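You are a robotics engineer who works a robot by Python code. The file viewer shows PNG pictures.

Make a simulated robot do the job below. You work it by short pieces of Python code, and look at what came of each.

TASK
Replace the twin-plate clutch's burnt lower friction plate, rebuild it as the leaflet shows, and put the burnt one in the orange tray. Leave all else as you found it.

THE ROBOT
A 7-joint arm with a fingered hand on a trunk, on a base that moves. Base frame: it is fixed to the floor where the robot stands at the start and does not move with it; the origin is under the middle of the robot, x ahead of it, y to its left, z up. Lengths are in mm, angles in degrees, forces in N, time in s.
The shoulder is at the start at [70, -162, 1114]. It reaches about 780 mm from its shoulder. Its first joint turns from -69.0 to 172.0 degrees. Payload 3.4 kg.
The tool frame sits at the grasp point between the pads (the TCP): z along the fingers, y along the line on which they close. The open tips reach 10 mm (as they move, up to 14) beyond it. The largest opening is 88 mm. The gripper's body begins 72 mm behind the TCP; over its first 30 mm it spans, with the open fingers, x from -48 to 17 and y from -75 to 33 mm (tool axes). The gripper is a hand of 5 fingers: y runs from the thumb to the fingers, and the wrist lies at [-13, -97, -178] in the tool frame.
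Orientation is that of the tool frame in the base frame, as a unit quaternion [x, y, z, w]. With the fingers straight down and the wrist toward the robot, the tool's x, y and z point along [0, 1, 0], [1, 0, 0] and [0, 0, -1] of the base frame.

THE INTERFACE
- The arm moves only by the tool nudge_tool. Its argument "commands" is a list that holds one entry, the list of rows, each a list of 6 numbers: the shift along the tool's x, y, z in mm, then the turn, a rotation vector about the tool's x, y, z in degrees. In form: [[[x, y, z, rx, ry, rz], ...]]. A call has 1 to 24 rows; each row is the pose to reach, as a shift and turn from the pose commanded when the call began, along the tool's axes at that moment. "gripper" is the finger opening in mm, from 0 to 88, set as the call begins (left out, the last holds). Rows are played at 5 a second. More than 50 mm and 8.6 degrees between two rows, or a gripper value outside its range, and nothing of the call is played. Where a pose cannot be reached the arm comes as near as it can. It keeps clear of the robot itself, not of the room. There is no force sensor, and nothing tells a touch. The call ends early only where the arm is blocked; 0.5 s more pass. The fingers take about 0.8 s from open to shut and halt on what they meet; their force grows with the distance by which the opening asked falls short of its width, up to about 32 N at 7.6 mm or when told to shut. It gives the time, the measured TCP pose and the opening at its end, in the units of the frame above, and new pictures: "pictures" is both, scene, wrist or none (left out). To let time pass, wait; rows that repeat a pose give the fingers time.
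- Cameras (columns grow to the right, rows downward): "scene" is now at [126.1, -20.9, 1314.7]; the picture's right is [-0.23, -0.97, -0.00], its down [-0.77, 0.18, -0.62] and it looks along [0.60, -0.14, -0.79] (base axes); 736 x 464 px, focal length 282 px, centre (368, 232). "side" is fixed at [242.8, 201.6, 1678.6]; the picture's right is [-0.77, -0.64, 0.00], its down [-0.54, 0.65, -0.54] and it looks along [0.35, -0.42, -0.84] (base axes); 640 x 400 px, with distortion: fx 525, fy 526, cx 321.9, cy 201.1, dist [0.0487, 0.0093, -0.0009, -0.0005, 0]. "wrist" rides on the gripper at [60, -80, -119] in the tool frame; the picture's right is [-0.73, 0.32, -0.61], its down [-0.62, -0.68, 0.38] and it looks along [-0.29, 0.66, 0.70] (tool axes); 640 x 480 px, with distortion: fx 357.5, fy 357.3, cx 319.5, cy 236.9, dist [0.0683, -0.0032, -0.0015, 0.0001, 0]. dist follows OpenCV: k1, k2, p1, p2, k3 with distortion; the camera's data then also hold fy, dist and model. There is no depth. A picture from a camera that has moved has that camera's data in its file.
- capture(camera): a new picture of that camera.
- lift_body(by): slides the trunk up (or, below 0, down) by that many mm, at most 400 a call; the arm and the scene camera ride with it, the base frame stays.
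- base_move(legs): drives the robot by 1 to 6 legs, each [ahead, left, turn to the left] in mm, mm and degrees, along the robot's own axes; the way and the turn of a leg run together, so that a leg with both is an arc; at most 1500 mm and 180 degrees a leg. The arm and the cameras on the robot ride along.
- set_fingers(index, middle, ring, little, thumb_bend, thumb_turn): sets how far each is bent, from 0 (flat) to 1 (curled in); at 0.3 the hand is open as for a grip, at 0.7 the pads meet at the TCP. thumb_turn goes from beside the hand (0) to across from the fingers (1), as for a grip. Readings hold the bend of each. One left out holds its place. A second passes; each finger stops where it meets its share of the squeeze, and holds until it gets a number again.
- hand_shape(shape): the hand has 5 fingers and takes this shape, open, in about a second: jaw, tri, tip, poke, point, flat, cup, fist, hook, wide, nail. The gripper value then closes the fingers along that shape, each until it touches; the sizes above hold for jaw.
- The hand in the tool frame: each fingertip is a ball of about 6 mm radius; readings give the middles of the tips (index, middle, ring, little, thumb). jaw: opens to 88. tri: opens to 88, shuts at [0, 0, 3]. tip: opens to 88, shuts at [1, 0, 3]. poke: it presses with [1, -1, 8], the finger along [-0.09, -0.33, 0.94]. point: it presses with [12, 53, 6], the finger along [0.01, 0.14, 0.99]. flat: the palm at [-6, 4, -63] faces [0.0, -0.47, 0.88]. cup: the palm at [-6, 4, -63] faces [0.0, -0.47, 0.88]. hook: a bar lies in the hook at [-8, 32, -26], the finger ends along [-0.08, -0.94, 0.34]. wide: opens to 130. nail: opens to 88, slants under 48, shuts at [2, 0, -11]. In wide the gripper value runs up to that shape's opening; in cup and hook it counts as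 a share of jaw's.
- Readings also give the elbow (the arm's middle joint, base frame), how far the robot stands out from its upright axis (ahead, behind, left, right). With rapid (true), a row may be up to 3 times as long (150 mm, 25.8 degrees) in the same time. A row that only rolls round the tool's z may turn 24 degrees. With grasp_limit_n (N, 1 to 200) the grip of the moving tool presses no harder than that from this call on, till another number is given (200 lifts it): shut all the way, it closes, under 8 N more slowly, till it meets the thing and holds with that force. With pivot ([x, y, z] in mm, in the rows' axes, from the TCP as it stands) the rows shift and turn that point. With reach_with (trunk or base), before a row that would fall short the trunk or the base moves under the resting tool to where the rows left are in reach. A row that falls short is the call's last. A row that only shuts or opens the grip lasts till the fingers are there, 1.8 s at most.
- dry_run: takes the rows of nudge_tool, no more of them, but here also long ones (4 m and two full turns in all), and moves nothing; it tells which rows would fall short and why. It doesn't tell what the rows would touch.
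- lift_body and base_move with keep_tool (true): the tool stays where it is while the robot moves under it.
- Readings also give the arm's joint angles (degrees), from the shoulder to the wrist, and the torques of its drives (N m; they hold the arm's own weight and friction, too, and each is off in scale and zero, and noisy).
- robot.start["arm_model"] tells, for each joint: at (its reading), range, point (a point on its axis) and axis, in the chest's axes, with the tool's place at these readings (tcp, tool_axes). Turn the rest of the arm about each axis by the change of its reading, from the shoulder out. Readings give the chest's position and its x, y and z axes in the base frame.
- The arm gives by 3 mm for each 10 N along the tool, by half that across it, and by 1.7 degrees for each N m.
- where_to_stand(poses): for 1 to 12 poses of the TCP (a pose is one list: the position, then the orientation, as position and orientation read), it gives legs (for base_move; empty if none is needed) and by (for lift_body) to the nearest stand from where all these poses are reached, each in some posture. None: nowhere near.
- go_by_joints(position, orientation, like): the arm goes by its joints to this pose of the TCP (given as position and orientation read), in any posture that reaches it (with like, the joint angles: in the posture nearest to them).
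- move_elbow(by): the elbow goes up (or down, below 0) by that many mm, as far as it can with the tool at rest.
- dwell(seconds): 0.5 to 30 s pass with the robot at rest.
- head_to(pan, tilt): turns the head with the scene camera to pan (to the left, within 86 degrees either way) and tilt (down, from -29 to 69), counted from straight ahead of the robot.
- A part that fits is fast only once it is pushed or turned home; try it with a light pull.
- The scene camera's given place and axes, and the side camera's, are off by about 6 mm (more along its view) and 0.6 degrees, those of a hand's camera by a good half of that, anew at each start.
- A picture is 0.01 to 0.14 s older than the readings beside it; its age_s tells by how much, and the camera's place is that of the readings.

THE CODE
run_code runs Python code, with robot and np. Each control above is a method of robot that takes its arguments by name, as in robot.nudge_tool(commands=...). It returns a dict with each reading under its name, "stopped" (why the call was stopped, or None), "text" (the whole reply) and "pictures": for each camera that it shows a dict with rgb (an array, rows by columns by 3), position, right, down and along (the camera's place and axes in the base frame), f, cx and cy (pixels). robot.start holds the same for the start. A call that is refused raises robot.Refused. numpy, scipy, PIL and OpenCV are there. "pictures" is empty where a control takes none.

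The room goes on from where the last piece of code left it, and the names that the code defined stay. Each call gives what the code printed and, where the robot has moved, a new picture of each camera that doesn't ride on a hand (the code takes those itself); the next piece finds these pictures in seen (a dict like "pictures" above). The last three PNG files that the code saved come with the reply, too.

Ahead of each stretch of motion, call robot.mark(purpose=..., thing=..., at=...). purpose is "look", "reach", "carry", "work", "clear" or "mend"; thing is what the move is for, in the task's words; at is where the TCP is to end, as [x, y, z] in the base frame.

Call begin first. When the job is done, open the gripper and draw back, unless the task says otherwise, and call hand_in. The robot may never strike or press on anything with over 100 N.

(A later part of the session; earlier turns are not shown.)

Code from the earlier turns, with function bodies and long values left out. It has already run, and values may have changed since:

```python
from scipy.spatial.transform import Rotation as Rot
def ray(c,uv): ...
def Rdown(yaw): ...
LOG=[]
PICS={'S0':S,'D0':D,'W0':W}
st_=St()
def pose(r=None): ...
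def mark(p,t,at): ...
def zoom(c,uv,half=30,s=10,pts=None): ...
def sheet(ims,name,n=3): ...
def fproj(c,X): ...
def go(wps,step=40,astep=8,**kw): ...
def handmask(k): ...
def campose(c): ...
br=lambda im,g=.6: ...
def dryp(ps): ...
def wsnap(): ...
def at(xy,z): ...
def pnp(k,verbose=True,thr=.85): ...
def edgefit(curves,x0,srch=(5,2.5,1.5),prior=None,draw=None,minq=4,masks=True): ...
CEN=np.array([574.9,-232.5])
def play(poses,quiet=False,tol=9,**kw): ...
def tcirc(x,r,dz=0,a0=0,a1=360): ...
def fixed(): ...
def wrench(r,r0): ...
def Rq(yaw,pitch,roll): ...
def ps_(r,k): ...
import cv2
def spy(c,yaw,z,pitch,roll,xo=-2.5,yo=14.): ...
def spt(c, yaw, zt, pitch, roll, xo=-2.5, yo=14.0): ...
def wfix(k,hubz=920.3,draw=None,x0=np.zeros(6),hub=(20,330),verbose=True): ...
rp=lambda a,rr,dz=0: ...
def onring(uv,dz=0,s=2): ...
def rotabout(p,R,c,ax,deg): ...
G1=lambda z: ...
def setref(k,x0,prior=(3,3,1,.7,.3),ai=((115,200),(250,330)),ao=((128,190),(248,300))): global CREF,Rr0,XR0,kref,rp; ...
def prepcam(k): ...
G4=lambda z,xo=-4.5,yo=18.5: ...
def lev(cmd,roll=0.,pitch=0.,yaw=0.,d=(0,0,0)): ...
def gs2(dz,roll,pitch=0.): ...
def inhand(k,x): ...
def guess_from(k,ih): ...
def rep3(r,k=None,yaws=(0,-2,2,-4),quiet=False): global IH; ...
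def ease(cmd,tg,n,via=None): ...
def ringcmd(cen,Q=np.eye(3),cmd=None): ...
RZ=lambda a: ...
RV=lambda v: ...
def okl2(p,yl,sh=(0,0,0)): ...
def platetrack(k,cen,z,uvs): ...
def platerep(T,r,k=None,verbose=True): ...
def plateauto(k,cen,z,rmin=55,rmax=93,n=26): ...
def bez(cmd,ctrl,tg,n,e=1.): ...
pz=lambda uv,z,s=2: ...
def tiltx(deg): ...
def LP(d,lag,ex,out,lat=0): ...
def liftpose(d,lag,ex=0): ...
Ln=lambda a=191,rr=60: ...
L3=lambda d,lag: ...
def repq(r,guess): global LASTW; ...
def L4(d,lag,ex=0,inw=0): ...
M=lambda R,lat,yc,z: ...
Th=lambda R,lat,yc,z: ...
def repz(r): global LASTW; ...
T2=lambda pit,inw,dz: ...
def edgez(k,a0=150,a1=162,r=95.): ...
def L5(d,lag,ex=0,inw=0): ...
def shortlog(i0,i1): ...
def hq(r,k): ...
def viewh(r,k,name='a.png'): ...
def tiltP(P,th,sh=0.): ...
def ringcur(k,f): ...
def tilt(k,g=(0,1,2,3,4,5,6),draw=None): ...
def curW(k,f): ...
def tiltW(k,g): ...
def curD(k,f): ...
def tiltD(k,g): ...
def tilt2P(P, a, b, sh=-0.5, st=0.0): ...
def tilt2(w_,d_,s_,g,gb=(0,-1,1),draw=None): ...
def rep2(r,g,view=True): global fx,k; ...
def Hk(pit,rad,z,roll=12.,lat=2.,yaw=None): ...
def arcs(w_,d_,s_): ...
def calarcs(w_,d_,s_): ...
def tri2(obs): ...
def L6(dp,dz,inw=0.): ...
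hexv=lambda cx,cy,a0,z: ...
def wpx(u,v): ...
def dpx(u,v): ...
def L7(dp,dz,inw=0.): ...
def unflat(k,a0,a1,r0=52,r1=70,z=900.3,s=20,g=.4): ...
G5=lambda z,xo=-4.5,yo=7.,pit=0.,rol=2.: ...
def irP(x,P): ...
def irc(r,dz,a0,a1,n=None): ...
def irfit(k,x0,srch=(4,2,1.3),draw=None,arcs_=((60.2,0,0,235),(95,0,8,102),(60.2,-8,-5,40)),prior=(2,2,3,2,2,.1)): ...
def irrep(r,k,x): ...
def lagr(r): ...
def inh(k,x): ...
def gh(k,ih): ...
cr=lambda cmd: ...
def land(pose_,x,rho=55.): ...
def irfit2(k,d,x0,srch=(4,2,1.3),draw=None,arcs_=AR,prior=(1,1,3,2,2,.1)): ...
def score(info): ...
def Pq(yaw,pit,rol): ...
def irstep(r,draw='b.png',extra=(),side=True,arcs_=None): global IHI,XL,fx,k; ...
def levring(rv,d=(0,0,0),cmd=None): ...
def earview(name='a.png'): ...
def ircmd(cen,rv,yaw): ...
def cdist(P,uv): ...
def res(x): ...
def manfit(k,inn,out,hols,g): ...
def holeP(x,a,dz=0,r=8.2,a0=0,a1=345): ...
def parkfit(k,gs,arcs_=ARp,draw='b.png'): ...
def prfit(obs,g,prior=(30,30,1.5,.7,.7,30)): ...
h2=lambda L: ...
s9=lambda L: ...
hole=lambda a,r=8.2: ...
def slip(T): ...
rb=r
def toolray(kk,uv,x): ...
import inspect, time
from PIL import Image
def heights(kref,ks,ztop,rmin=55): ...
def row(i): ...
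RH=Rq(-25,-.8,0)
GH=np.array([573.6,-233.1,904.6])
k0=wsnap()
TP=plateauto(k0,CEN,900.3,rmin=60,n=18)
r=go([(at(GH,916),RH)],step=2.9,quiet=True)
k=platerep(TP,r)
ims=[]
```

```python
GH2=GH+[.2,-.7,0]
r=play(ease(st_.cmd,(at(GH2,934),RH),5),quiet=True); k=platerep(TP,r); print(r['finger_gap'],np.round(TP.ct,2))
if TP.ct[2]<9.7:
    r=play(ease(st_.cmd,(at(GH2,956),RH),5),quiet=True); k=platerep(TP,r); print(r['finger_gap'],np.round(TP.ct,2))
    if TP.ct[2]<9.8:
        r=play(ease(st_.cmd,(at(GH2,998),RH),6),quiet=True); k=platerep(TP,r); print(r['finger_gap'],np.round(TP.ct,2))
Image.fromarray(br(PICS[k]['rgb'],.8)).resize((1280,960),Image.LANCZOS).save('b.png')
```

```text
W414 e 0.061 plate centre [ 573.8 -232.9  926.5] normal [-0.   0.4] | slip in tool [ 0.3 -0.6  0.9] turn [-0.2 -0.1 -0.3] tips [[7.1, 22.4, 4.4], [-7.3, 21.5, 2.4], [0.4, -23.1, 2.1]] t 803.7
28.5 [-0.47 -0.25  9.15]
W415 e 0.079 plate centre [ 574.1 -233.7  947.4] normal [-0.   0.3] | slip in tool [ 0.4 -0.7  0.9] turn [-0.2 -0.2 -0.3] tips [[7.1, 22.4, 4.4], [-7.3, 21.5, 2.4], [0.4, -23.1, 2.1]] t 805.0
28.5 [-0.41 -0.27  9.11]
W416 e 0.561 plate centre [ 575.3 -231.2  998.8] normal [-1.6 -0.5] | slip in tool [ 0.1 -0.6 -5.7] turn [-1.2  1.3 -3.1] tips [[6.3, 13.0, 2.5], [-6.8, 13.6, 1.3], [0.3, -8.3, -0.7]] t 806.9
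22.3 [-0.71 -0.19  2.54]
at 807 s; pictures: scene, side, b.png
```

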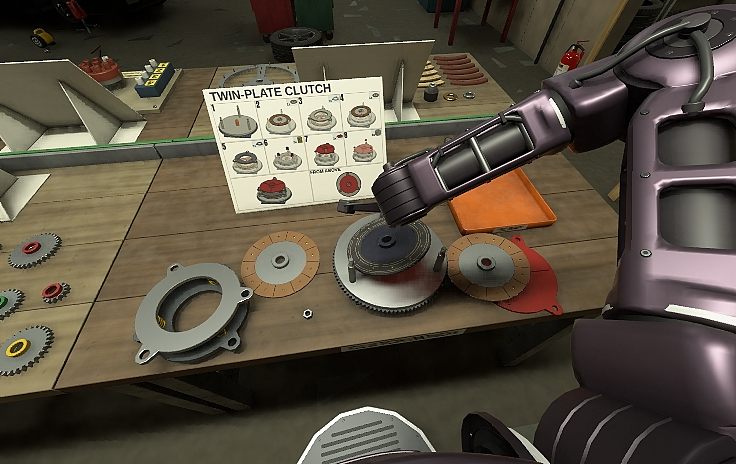

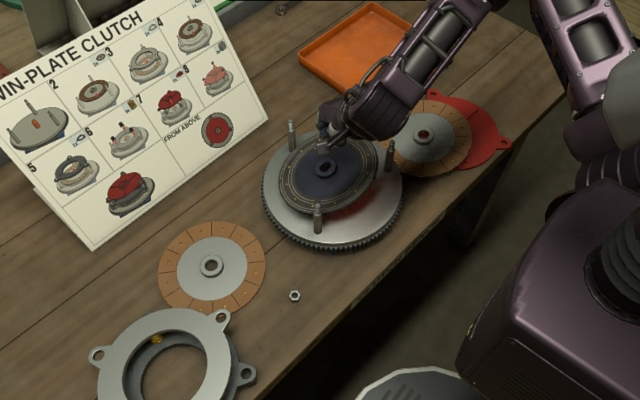

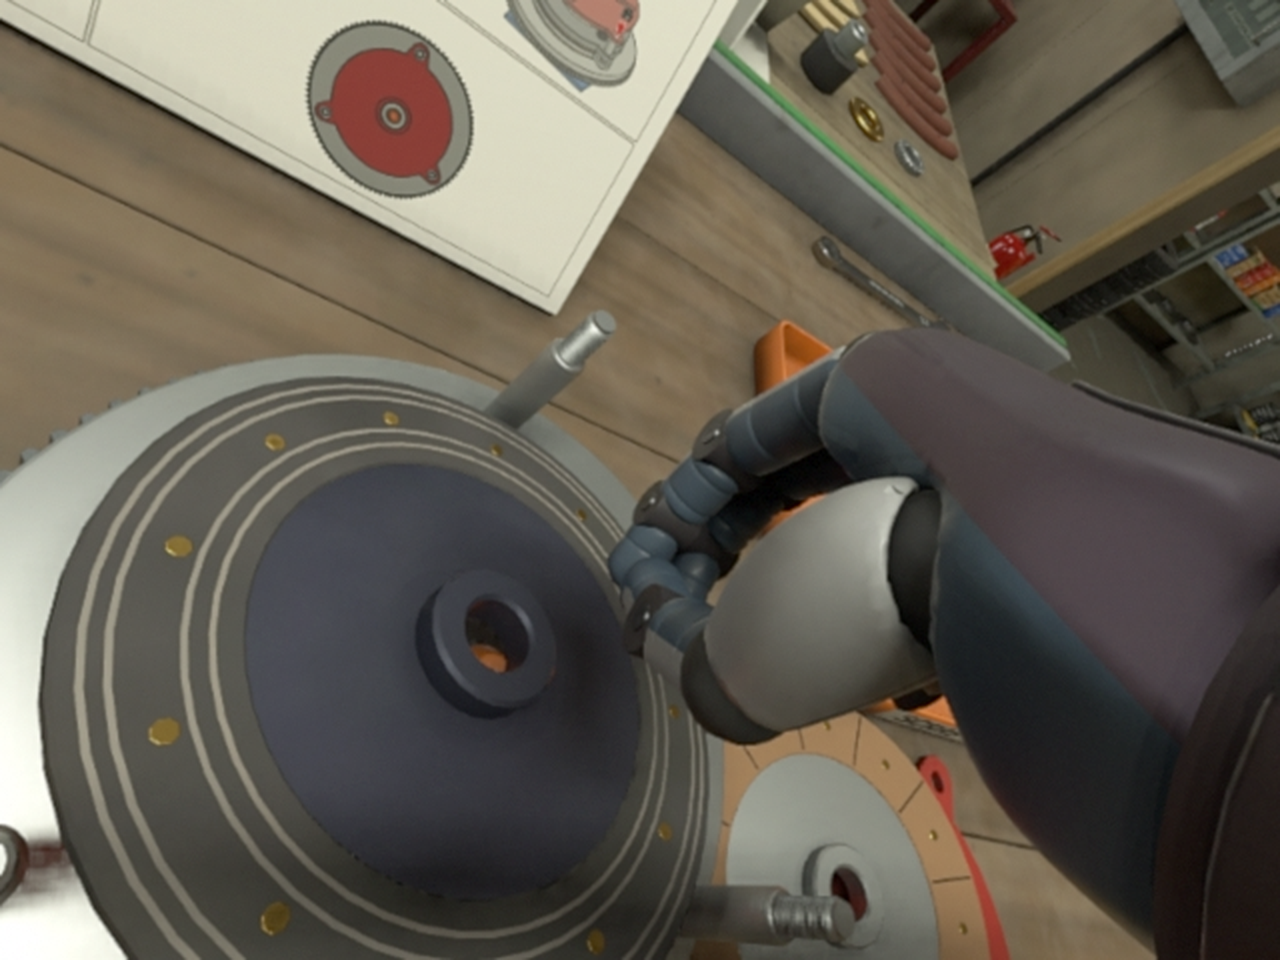

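```python
k1=k; k=wsnap(); pnp(k); fx=fixed(); pnp(fx[1],False)
Image.fromarray(br(PICS[k]['rgb'],.8)).resize((1280,960),Image.LANCZOS).save('b.png')
sheet([br(zoom(PICS[fx[0]],(390,250),70,5),.7),br(zoom(PICS[fx[1]],(330,175),87,4),.7)[:696,:696].repeat(1,0)] if False else [br(zoom(PICS[fx[0]],(390,250),70,5),.7),br(zoom(PICS[fx[1]],(330,175),70,5),.7)],'a.png',2)
for L in LOG[-6:]: print(round(L['time'],1),L['position'],L['joint angles'],L['chest position'],L['elbow'],L['finger_gap'],L['bend'])
print(PICS[k1].get('age_s'))
```

```text
W417 n 39 med 0.26 sg [0.39 0.42 0.37] tcp [ 575.29 -231.76  999.6 ] -cmd [1.49 2.04 1.6 ] rot [ 0.36 -0.04 -0.22]
799.3 [574.1, -230.9, 908.7] [99.6, 34.6, -135.4, 122.5, 38.3, -73.9, 132.2] [117.0, -82.3, 1226.9] [450.6, -401.1, 1250.9] 46.6 [0.49, 0.48, 0.95, 0.96, 0.5, 1.0]
801.0 [574.4, -231.0, 908.5] [99.7, 34.6, -135.4, 122.5, 38.3, -73.9, 132.2] [117.1, -82.5, 1226.7] [450.6, -401.1, 1250.9] 29.8 [0.55, 0.56, 0.99, 1.0, 0.55, 1.0]
802.3 [574.9, -232.4, 916.7] [100.9, 35.0, -134.9, 123.4, 39.5, -74.4, 131.4] [118.5, -82.4, 1226.3] [448.0, -405.3, 1259.1] 28.6 [0.55, 0.56, 1.0, 1.0, 0.55, 1.0]
803.7 [574.5, -233.3, 935.3] [103.5, 36.4, -133.8, 125.3, 42.0, -75.2, 129.6] [118.5, -82.4, 1226.3] [443.5, -410.1, 1265.1] 28.5 [0.55, 0.56, 1.0, 1.0, 0.55, 1.0]
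805.0 [575.7, -232.1, 956.5] [107.7, 37.0, -133.5, 127.0, 45.7, -75.1, 128.1] [118.5, -82.8, 1225.5] [438.3, -410.8, 1283.7] 28.5 [0.55, 0.56, 1.0, 1.0, 0.55, 1.0]
806.9 [575.5, -232.0, 1001.0] [113.8, 38.5, -131.2, 129.0, 52.3, -76.1, 124.1] [119.6, -85.2, 1229.9] [426.0, -418.5, 1313.8] 22.3 [0.65, 0.65, 1.0, 1.0, 0.61, 1.0]
0.052
at 807 s; pictures: b.png, a.png
```

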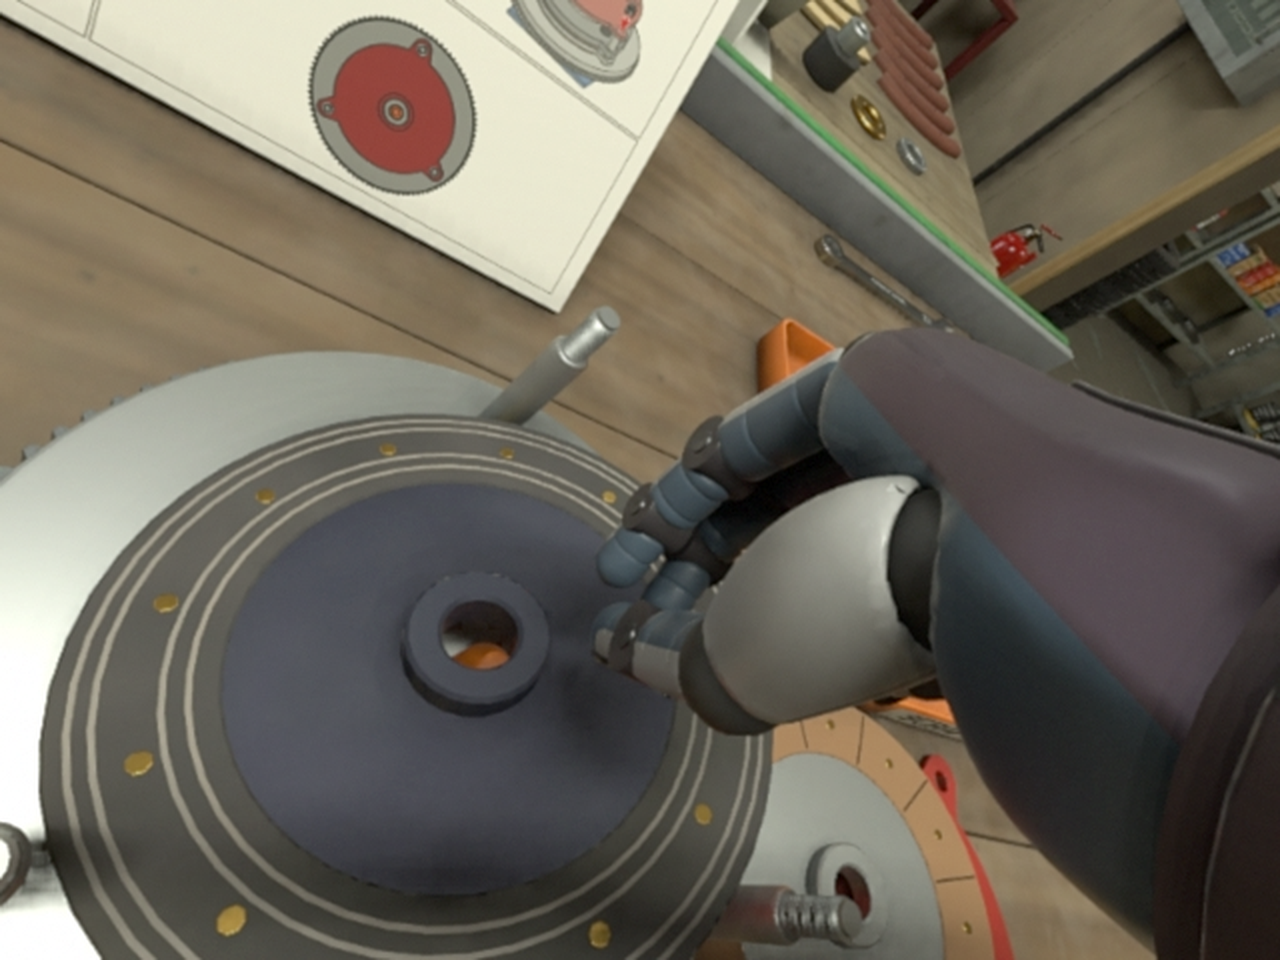

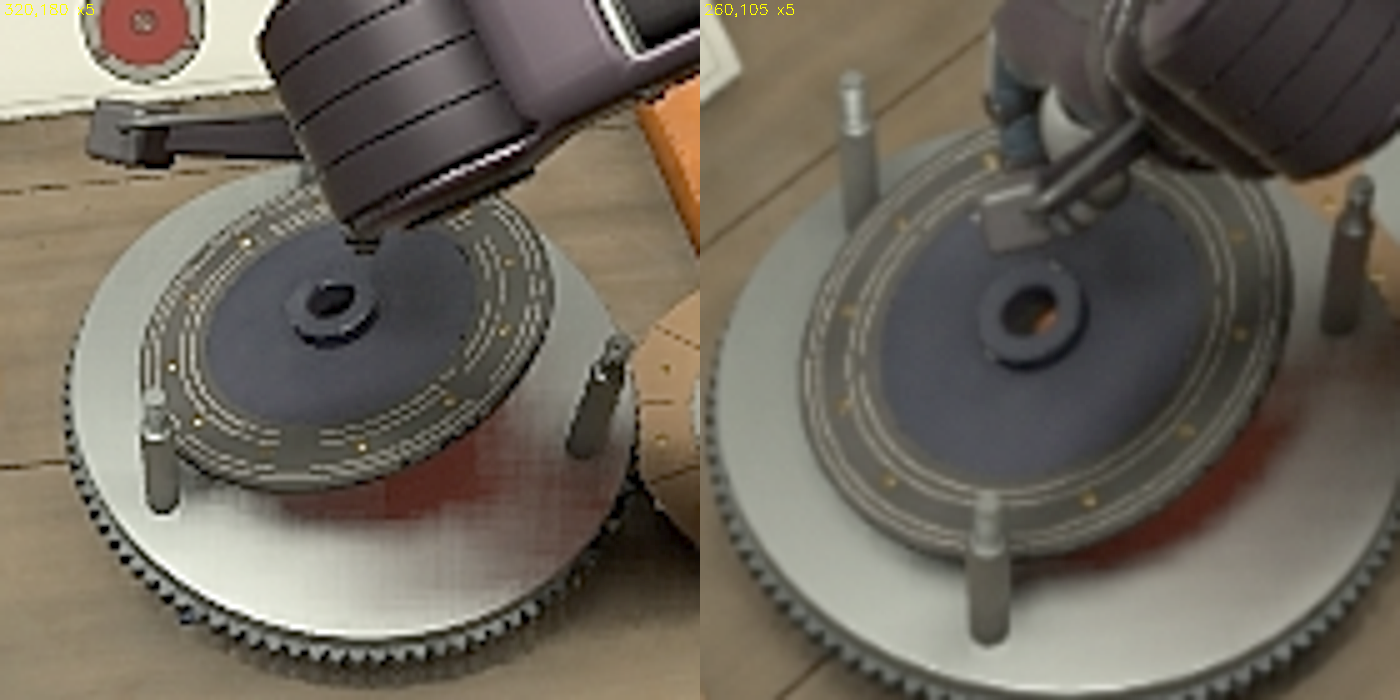

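```python
for i in (117,118,119,356,357,367,369,370,371,538,539,543,544,547,548,549,550):
    L=LOG[i]; print(i,round(L['time'],1),L['position'],L['chest position'],L['trunk travel left (down, up)'],L['finger_gap'],L['bend'],np.round(L['chest axes'][2],4))
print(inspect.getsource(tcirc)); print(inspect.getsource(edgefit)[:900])
cur=[(kk,lambda x:tcirc(x,92,0,0,350)) for kk in fx]+[(k,lambda x:tcirc(x,92,0,0,230)),(k,lambda x:tcirc(x,56,0,0,250)),(k,lambda x:tcirc(x,10.2,8,0,350)),(k,lambda x:tcirc(x,19.3,8,0,350))]+[(kk,lambda x:tcirc(x,56,0,0,350)) for kk in fx]
for g in ([584,-222,932,-18,12],[582,-224,934,-16,14],[586,-220,931,-20,10]):
    x,info=edgefit(cur,g,srch=(12,8,4,2,1.2),prior=[10,10,6,8,8],minq=2); print(np.round(x,1),info)
x,info=edgefit(cur,x,srch=(2,1.2),prior=[10,10,6,6,6],minq=2,draw=('a.png',560)); XBP=x
```

```text
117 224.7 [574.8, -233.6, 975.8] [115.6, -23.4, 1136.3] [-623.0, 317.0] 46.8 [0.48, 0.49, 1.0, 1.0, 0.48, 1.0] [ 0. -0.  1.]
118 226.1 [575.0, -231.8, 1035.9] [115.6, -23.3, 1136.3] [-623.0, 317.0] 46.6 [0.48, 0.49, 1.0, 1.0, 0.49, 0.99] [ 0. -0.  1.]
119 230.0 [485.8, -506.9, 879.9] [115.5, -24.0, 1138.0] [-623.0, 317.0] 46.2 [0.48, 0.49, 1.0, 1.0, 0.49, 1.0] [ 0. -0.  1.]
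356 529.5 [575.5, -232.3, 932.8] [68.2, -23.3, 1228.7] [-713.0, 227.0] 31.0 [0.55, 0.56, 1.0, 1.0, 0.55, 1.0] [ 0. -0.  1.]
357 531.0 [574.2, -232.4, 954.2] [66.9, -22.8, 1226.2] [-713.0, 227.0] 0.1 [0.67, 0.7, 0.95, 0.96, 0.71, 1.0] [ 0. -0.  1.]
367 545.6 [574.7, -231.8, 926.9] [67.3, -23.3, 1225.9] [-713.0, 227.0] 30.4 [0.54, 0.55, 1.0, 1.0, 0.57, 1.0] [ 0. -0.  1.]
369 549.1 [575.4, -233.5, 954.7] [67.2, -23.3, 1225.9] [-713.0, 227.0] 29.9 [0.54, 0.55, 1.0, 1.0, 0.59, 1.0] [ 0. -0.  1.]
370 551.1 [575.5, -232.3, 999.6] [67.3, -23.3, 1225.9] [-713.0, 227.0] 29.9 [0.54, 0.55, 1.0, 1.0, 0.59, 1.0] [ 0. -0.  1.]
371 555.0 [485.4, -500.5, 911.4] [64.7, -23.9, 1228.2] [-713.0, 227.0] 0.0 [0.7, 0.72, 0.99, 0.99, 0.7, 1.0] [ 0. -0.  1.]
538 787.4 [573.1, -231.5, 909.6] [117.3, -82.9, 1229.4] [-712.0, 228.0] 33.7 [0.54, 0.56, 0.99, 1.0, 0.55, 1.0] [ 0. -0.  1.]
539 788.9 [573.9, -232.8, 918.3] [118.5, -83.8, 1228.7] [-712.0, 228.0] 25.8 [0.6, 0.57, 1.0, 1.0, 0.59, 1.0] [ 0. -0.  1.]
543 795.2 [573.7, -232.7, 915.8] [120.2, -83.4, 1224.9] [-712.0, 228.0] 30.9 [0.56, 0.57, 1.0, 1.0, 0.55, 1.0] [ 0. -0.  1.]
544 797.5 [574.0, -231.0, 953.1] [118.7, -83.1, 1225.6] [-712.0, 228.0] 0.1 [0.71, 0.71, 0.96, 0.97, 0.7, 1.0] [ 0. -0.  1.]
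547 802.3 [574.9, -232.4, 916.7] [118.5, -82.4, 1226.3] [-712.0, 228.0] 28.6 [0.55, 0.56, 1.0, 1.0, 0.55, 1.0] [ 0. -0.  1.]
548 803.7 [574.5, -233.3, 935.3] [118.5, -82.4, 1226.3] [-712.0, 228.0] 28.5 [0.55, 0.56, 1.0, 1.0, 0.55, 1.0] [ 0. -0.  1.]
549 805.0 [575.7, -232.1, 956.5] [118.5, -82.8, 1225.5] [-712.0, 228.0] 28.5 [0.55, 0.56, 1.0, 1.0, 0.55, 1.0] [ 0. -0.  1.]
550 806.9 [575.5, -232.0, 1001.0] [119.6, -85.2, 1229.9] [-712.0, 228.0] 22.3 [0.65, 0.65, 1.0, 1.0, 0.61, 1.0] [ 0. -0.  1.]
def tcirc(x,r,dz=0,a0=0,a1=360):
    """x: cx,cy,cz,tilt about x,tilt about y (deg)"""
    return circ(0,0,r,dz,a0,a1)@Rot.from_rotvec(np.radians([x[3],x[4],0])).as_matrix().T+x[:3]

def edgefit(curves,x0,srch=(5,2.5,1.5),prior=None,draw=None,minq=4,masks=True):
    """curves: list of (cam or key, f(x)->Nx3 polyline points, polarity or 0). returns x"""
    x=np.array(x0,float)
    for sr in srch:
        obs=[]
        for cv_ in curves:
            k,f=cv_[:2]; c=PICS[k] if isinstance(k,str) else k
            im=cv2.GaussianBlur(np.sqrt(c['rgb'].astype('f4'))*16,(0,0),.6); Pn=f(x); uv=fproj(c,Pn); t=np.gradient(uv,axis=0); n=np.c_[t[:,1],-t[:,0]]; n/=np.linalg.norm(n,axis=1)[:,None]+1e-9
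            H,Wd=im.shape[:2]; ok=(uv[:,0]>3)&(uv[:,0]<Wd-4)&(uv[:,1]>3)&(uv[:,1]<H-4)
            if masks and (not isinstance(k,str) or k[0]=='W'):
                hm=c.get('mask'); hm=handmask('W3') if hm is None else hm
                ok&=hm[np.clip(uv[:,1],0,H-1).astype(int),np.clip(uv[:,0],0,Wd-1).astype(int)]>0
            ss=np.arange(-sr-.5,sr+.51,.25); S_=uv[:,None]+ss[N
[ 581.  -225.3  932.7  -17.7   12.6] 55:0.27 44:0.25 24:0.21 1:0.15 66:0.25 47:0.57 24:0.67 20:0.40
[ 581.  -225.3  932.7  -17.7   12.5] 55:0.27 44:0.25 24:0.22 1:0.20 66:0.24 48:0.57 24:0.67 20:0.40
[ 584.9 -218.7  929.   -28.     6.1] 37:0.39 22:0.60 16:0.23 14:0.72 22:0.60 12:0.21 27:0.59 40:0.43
at 807 s; pictures: a.png
```

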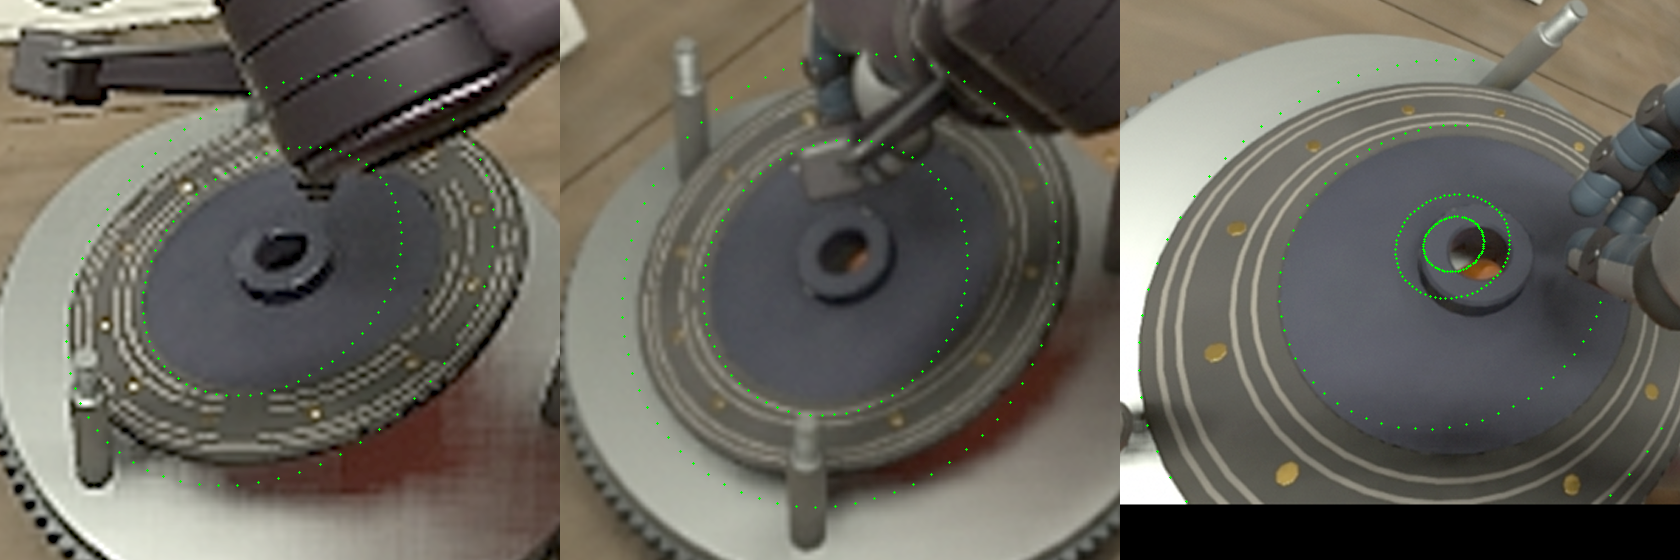

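```python
def pfit(k,x0,fx=None,srch=(5,3,1.5),prior=(4,4,3,3,3),a0=0,a1=350,draw=None,ri=56):
    cur=[(k,lambda x:tcirc(x,92,0,a0,a1)),(k,lambda x:tcirc(x,ri,0,a0,a1)),(k,lambda x:tcirc(x,10.2,8,0,350))]
    if fx: cur+=[(kk,lambda x:tcirc(x,92,0,0,350)) for kk in fx]
    return edgefit(cur,x0,srch=srch,prior=list(prior),minq=2,draw=draw)
XBP,info=pfit(k,[581,-225.3,932.7,-17.7,12.6],fx,a1=230); print(XBP,info)
Qb=Rot.from_rotvec(np.radians([XBP[3],XBP[4],0])).as_matrix(); nb=Qb[:,2]; RB=Qb@Rdown(-35)
cb=XBP[:3]; D0=np.array([1.4,1.6,1.4])
tg=(cb+22*nb-D0,RB)
print(tg[0],dryp([(cb+45*nb-D0,RB),tg,(cb+5*nb-D0,RB),(at(CEN+[8,-2],996),Rdown(-35)),(np.array([650,-400,996.]),Rdown(-35)),(np.array([700,-520,915.]),Rdown(-35)),(np.array([720,-565,865.]),Rdown(-35))]))
```

```text
[ 581.07 -225.48  932.38  -17.13   13.42] 29:0.20 1:0.39 67:0.24 55:0.44 53:0.45
[ 584.7  -220.66  951.41] every row is in reach
fingertips at the last pose, as now bent (base frame): [[731.0, -563.0, 861.0], [721.0, -573.0, 861.0], [702.0, -577.0, 911.0], [696.0, -584.0, 916.0], [714.0, -559.0, 862.0]]
at 807 s; pictures: scene, side
```

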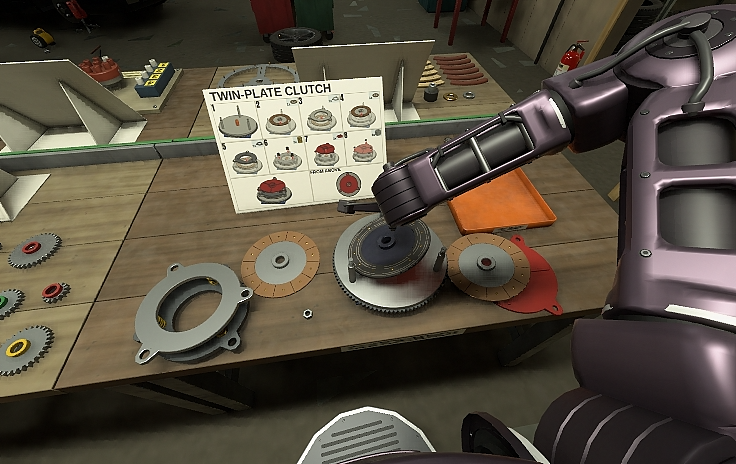

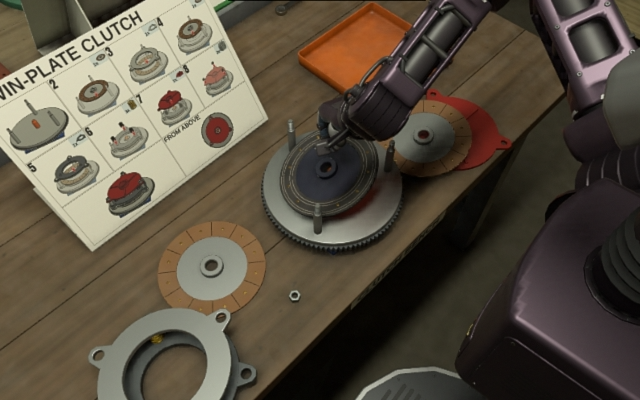

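```python
mark('mend','burnt friction plate',cb+8.5*nb)
r=play(ease(st_.cmd,tg,6,via=cb+55*nb-D0),gripper=48,grasp_limit_n=8,quiet=True); rb=r
k=wsnap(); pnp(k); print(np.array(r['fingertips'])[[0,1,4]].tolist(),r['finger_gap'])
x,info=pfit(k,XBP,None,a1=260,draw=('a.png',900)); print(x,info)
p,R=campose(PICS[k]); Q=Rot.from_rotvec(np.radians([x[3],x[4],0])).as_matrix()
print('cen in tool',R.T@(x[:3]-p),'n in tool',np.degrees(R.T@Q[:,2])[:2])
```

```text
W418 n 30 med 0.33 sg [0.41 0.41 0.44] tcp [ 586.21 -218.6   952.  ] -cmd [1.52 2.06 0.59] rot [ 0.39  0.05 -0.25]
[[7.6, 29.6, 3.7], [-7.1, 29.2, 3.7], [0.1, -31.2, 2.5]] 46.8
[ 580.37 -225.36  932.29  -17.63   13.65] 28:0.19 6:0.48 0
cen in tool [-1.07 -0.36 21.61] n in tool [ 0.84 -0.43]
at 809 s; pictures: scene, side, a.png
```

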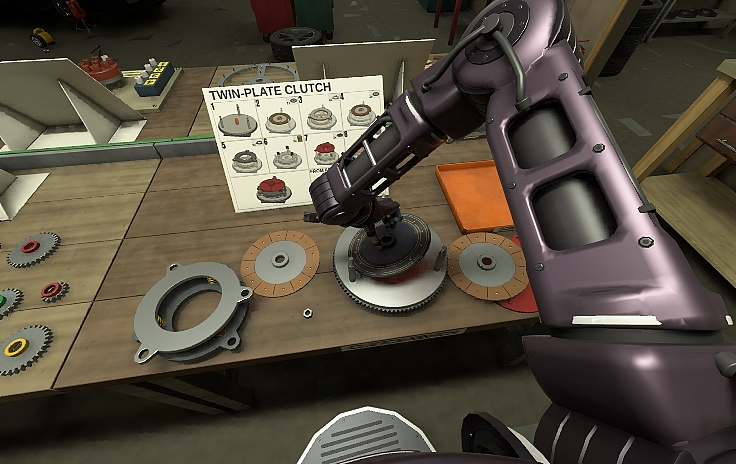

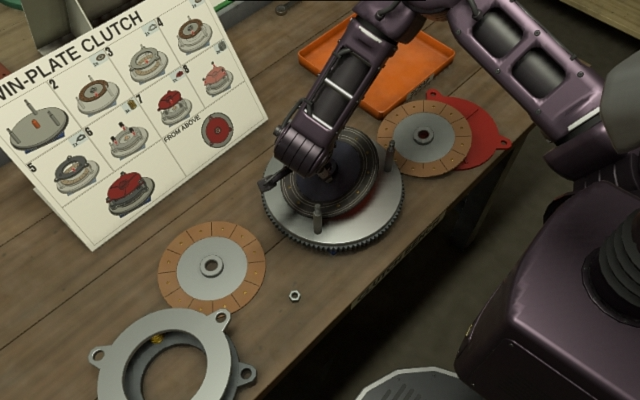

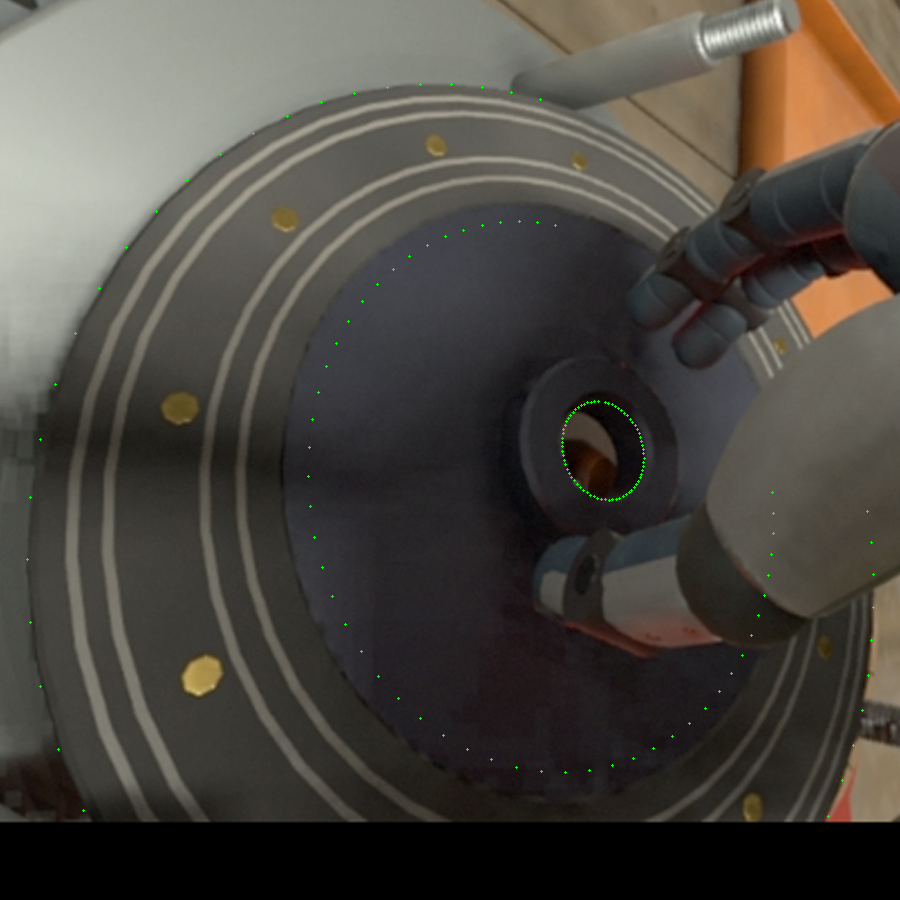

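```python
cur=[(k,lambda x:tcirc(x,92,0,0,260)),(k,lambda x:tcirc(x,x[5],0,0,260)),(k,lambda x:tcirc(x,10.2,8,0,350))]+[('W417',lambda x:tcirc(x,92,0,0,230)),('W417',lambda x:tcirc(x,x[5],0,0,260)),('W417',lambda x:tcirc(x,10.2,8,0,350))]+[(kk,lambda x:tcirc(x,92,0,0,350)) for kk in fx]
x,info=edgefit(cur,np.r_[x,60],srch=(4,2,1.2),prior=[4,4,3,3,3,3],minq=1.2); print(x,info); RI=x[5]
Q=Rot.from_rotvec(np.radians([x[3],x[4],0])).as_matrix(); nb=Q[:,2]; cb=x[:3]
ct=R.T@(cb-p); nt=np.degrees(R.T@nb)[:2]; print('cen in tool',ct,'n in tool',nt)
# tool frame: n in tool (a,b): plate higher on -a,-b side ...
RB2=Rot.align_vectors([nb],[-R[:,2]])[0].as_matrix()@st_.cmd[1]@Rot.from_euler('x',-1.,degrees=True).as_matrix()
off=p-st_.cmd[0]; G0=cb-off-0.5*R[:,1]*0
r=play([(G0+d_*nb,RB2) for d_ in (17,12.5,9,6.5,5.3)],quiet=True); k=wsnap(); pnp(k)
x1,info=pfit(k,x[:5],None,a1=260,ri=RI,srch=(6,3,1.5)); p,R=campose(PICS[k]); Q1=Rot.from_rotvec(np.radians([x1[3],x1[4],0])).as_matrix()
print(x1,info,'cen in tool',R.T@(x1[:3]-p),'n in tool',np.degrees(R.T@Q1[:,2])[:2],np.array(r['fingertips'])[[0,1,4]].tolist(),np.round(wrench(r,rb)[0][:3],1))
Image.fromarray(br(PICS[k]['rgb'],.6)).resize((1280,960),Image.LANCZOS).save('b.png')
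```

```text
[ 581.06 -225.38  932.7   -17.43   13.42   60.13] 12:0.29 36:0.17 0 29:0.25 27:0.35 65:0.21 53:0.22 46:0.36
cen in tool [-0.87  0.21 21.07] n in tool [ 0.54 -0.5 ]
W419 n 27 med 0.33 sg [0.4  0.43 0.46] tcp [ 582.66 -222.56  942.58] -cmd [1.91 3.3  5.55] rot [ 0.23 -0.08 -0.27]
[ 579.88 -225.4   932.71  -18.77   12.6 ] 27:0.29 34:0.33 0 cen in tool [ 0.07 -0.69 10.62] n in tool [ 0.56 -0.22] [[7.6, 29.6, 3.7], [-7.1, 30.0, 3.1], [-1.9, -30.6, 2.3]] [-2.2 -2.4 -5.6]
at 811 s; pictures: scene, side, b.png
```

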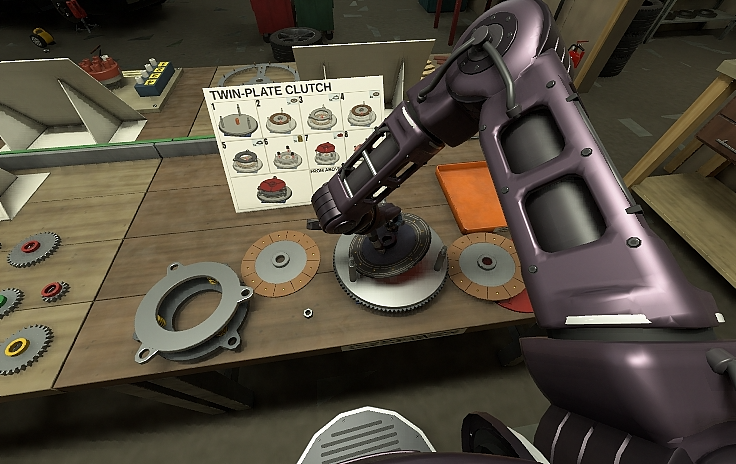

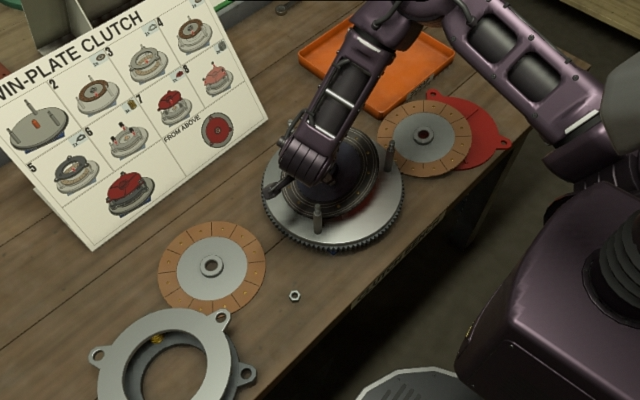

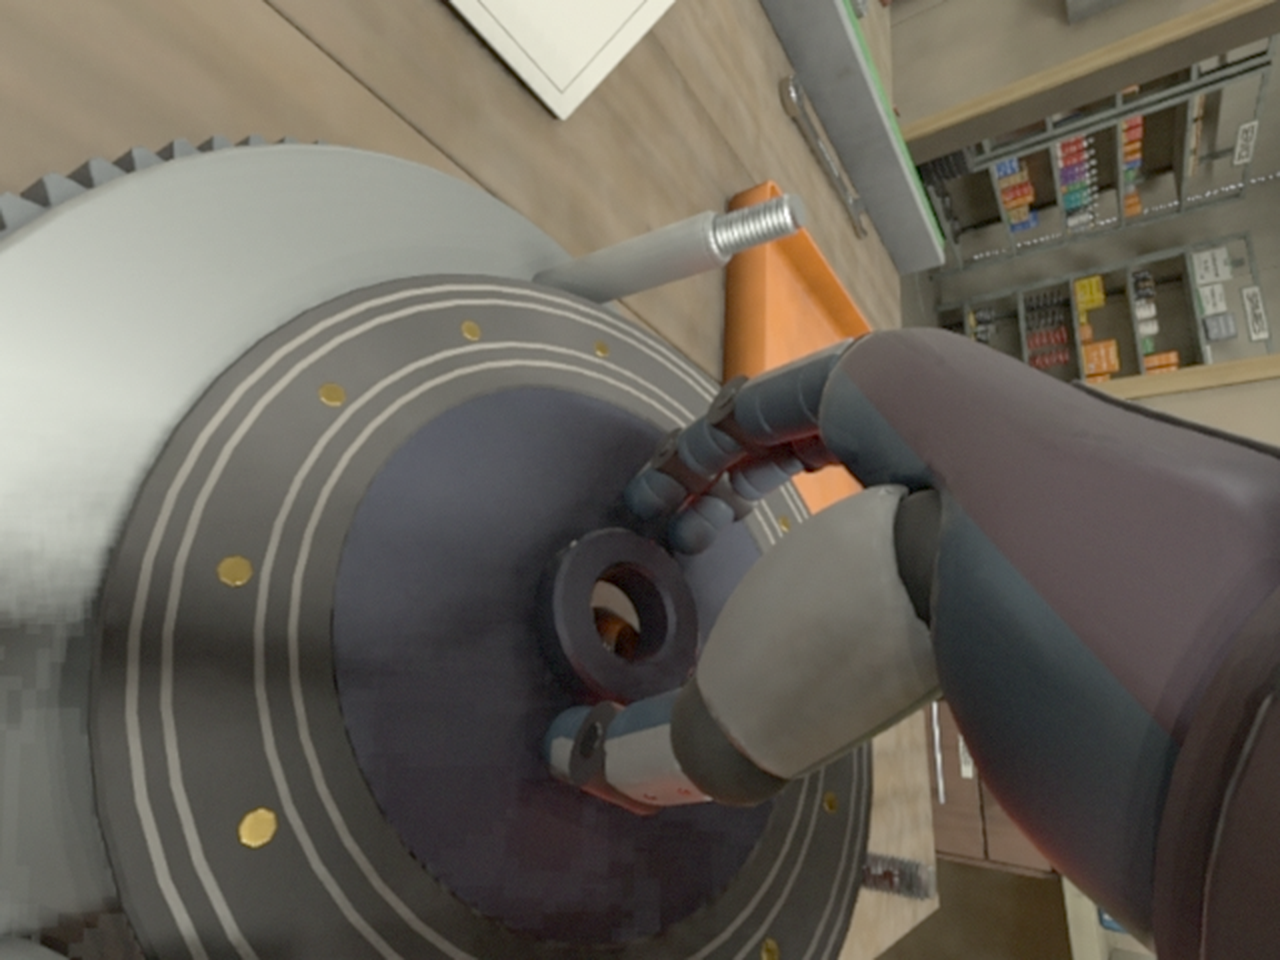

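```python
def pstat(k,x0,r,a1=260):
    x1,info=pfit(k,x0,None,a1=a1,ri=RI,srch=(6,3,1.5)); p,R=campose(PICS[k]); Q1=Rot.from_rotvec(np.radians([x1[3],x1[4],0])).as_matrix(); F=np.array(r['fingertips'])
    print(k,np.round(x1,1),info,'ct',np.round(R.T@(x1[:3]-p),2),'n',np.round(np.degrees(R.T@Q1[:,2])[:2],1),F[[0,1,4]].tolist(),'d %.1f'%((F[0,1]+F[1,1])/2-F[4,1]),'gap',r['finger_gap'],r['bend'],np.round(wrench(r,rb)[0][:3],1),'t',r['time']); return x1
r=play([st_.cmd]*7,gripper=0,grasp_limit_n=8,quiet=True); k0=wsnap(); pnp(k0); x2=pstat(k0,x1,r)
def platetrack3(k,x,rmin=62,rmax=88,n=18):
    c=PICS[k]; g=cv2.cvtColor(c['rgb'],cv2.COLOR_RGB2GRAY); H,Wd=g.shape; uu,vv=np.meshgrid(np.arange(Wd),np.arange(H)); v=ray(c,np.c_[uu.ravel(),vv.ravel()].astype(float))
    nn=Rot.from_rotvec(np.radians([x[3],x[4],0])).as_matrix()[:,2]
    t=((x[:3]-c['position'])@nn)/np.minimum(v@nn,-1e-6); X=c['position']+v*t[:,None]; rr=np.linalg.norm(X-x[:3],axis=1).reshape(H,Wd)
    m=((rr>rmin)&(rr<rmax)&(handmask(k)>0)).astype('u1'); m[:8]=0; m[-8:]=0; m[:,:8]=0; m[:,-8:]=0
    pts=cv2.goodFeaturesToTrack(cv2.GaussianBlur(g,(0,0),1),n,.02,14,mask=m)[:,0].astype(int)
    return [X.reshape(H,Wd,3)[b,a] for a,b in pts]
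if r['bend'][2]>=.97 or r['finger_gap']<36:
    mark('carry','burnt friction plate',[720,-565,865])
    p0=st_.cmd[0].copy(); r=play([(p0+d_*nb*.5+[0,0,d_*.5],RB2) for d_ in (3,6,9.5,13,16)],quiet=True); k=wsnap(); pnp(k)
    p,R=campose(PICS[k]); p_,R_=campose(PICS[k0]); x3=pstat(k,np.r_[x2[:3]+p-p_,x2[3:]],r)
sheet([br(zoom(PICS[kk],(315,305),70,5),.45) for kk in (k0,k)],'a.png',2)
```

```text
W420 n 29 med 0.37 sg [0.41 0.43 0.44] tcp [ 583.33 -222.87  942.44] -cmd [2.58 2.99 5.4 ] rot [ 0.32 -0.16 -0.32]
W420 [ 579.3 -225.5  933.2  -18.1   12.8] 26:0.26 34:0.19 0 ct [-0.7  -1.86 10.19] n [0.3 0.3] [[7.0, 20.1, 3.5], [-6.7, 19.8, 3.3], [-1.3, -27.3, 2.3]] d 47.2 gap 32.5 [0.57, 0.58, 0.99, 1.0, 0.55, 1.0] [-3.1 -2.2 -5.9] t 812.5
W421 n 29 med 0.36 sg [0.43 0.43 0.44] tcp [ 583.4  -221.44  954.5 ] -cmd [0.82 2.05 2.05] rot [ 0.24  0.03 -0.34]
W421 [ 578.8 -224.8  943.6  -17.7   14.4] 22:0.42 13:0.44 0 ct [-0.94 -1.87 12.09] n [0.6 1.7] [[6.6, 10.7, 1.9], [-7.5, 12.6, 2.2], [0.2, -14.7, 1.7]] d 26.3 gap 21.9 [0.68, 0.65, 1.0, 1.0, 0.58, 1.0] [ 0.5  1.3 -1. ] t 814.0
at 815 s; pictures: scene, side, a.png
```

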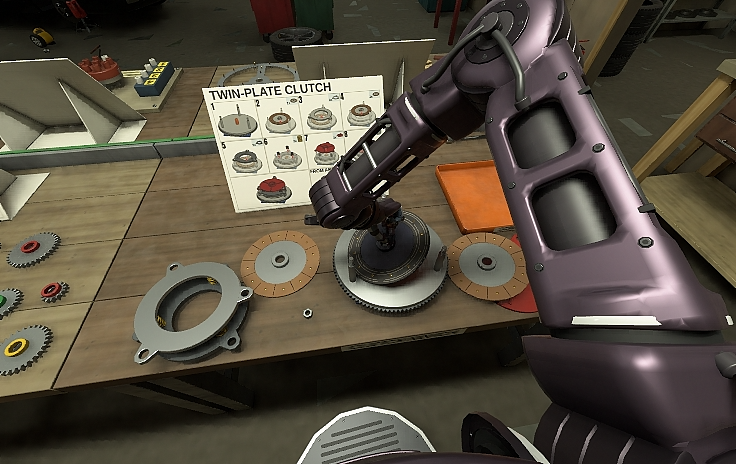

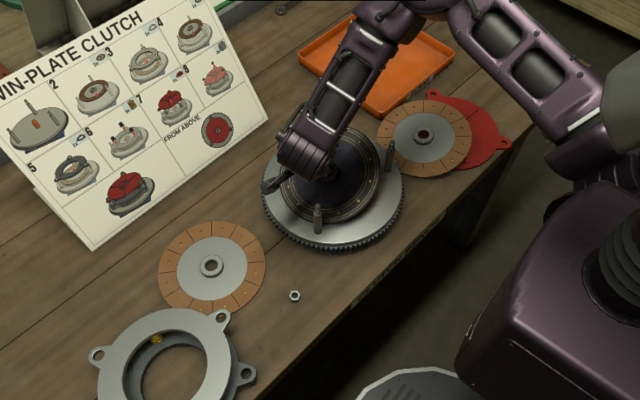

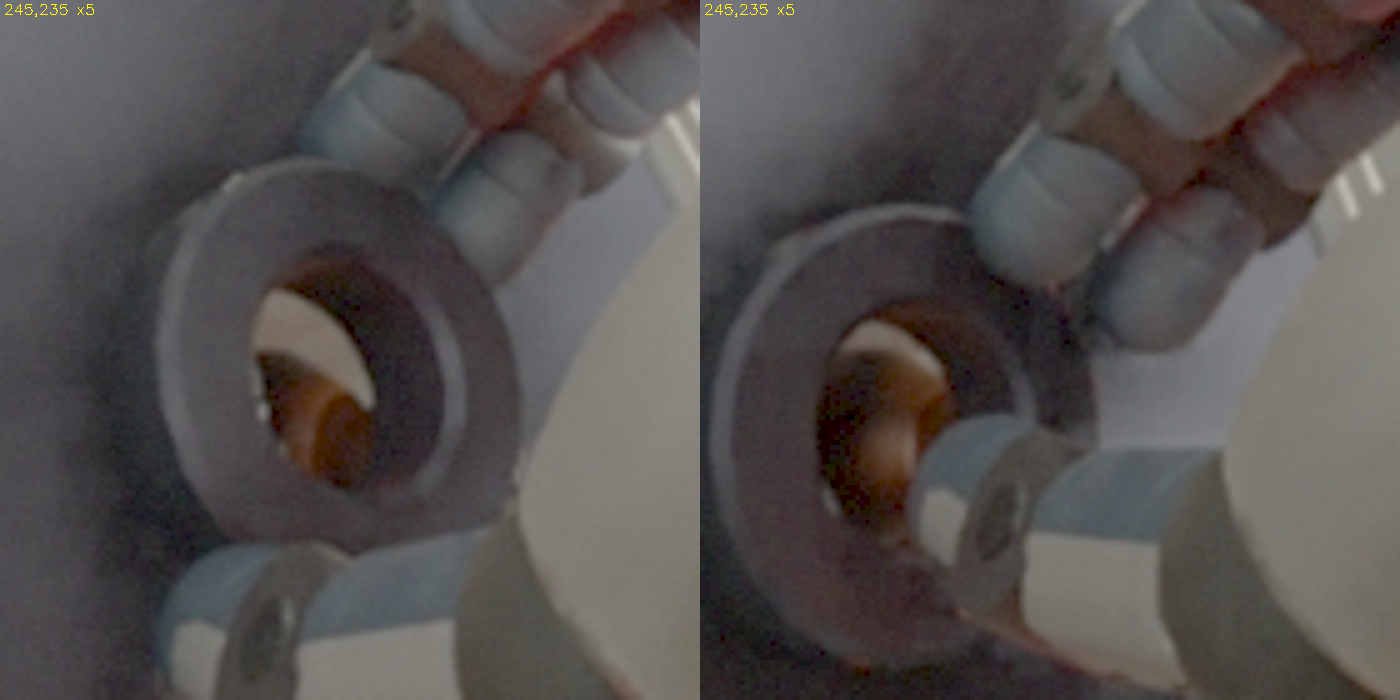

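```python
k1=k; k=wsnap(); pnp(k); fx=fixed(); pnp(fx[1],False)
def pfit2(k,fx,x0,a1=260,draw=None):
    best=None
    cur=[(k,lambda x:tcirc(x,92,0,0,a1)),(k,lambda x:tcirc(x,RI,0,0,a1)),(k,lambda x:tcirc(x,10.2,8,0,350))]+[(kk,lambda x:tcirc(x,92,0,0,350)) for kk in fx]
    return edgefit(cur,x0,srch=(10,6,3,1.5,1.2),prior=[6,6,6,6,6],minq=1.5,draw=draw)
for g in (x2,[577,-229,930,-16,12],[576,-231,926,-14,10]):
    print(*pfit2(k,fx,g))
Image.fromarray(br(PICS[k]['rgb'],.6)).resize((1280,960),Image.LANCZOS).save('b.png')
sheet([br(zoom(PICS[kk],(315,305),70,5),.45) for kk in (k1,k)],'a.png',2)
```

```text
W422 n 29 med 0.32 sg [0.42 0.43 0.43] tcp [ 583.19 -221.32  954.59] -cmd [0.6  2.17 2.14] rot [ 0.2   0.05 -0.32]
[ 575.93 -221.48  933.01  -21.82    3.43] 27:0.15 36:0.24 17:0.43 56:0.29 48:0.30
[ 579.   -225.44  931.53  -14.01   12.55] 14:0.29 17:0.37 5:0.48 47:0.47 45:0.54
[ 575.93 -221.48  933.01  -21.82    3.43] 27:0.14 36:0.24 17:0.43 56:0.29 48:0.31
at 815 s; pictures: b.png, a.png
```

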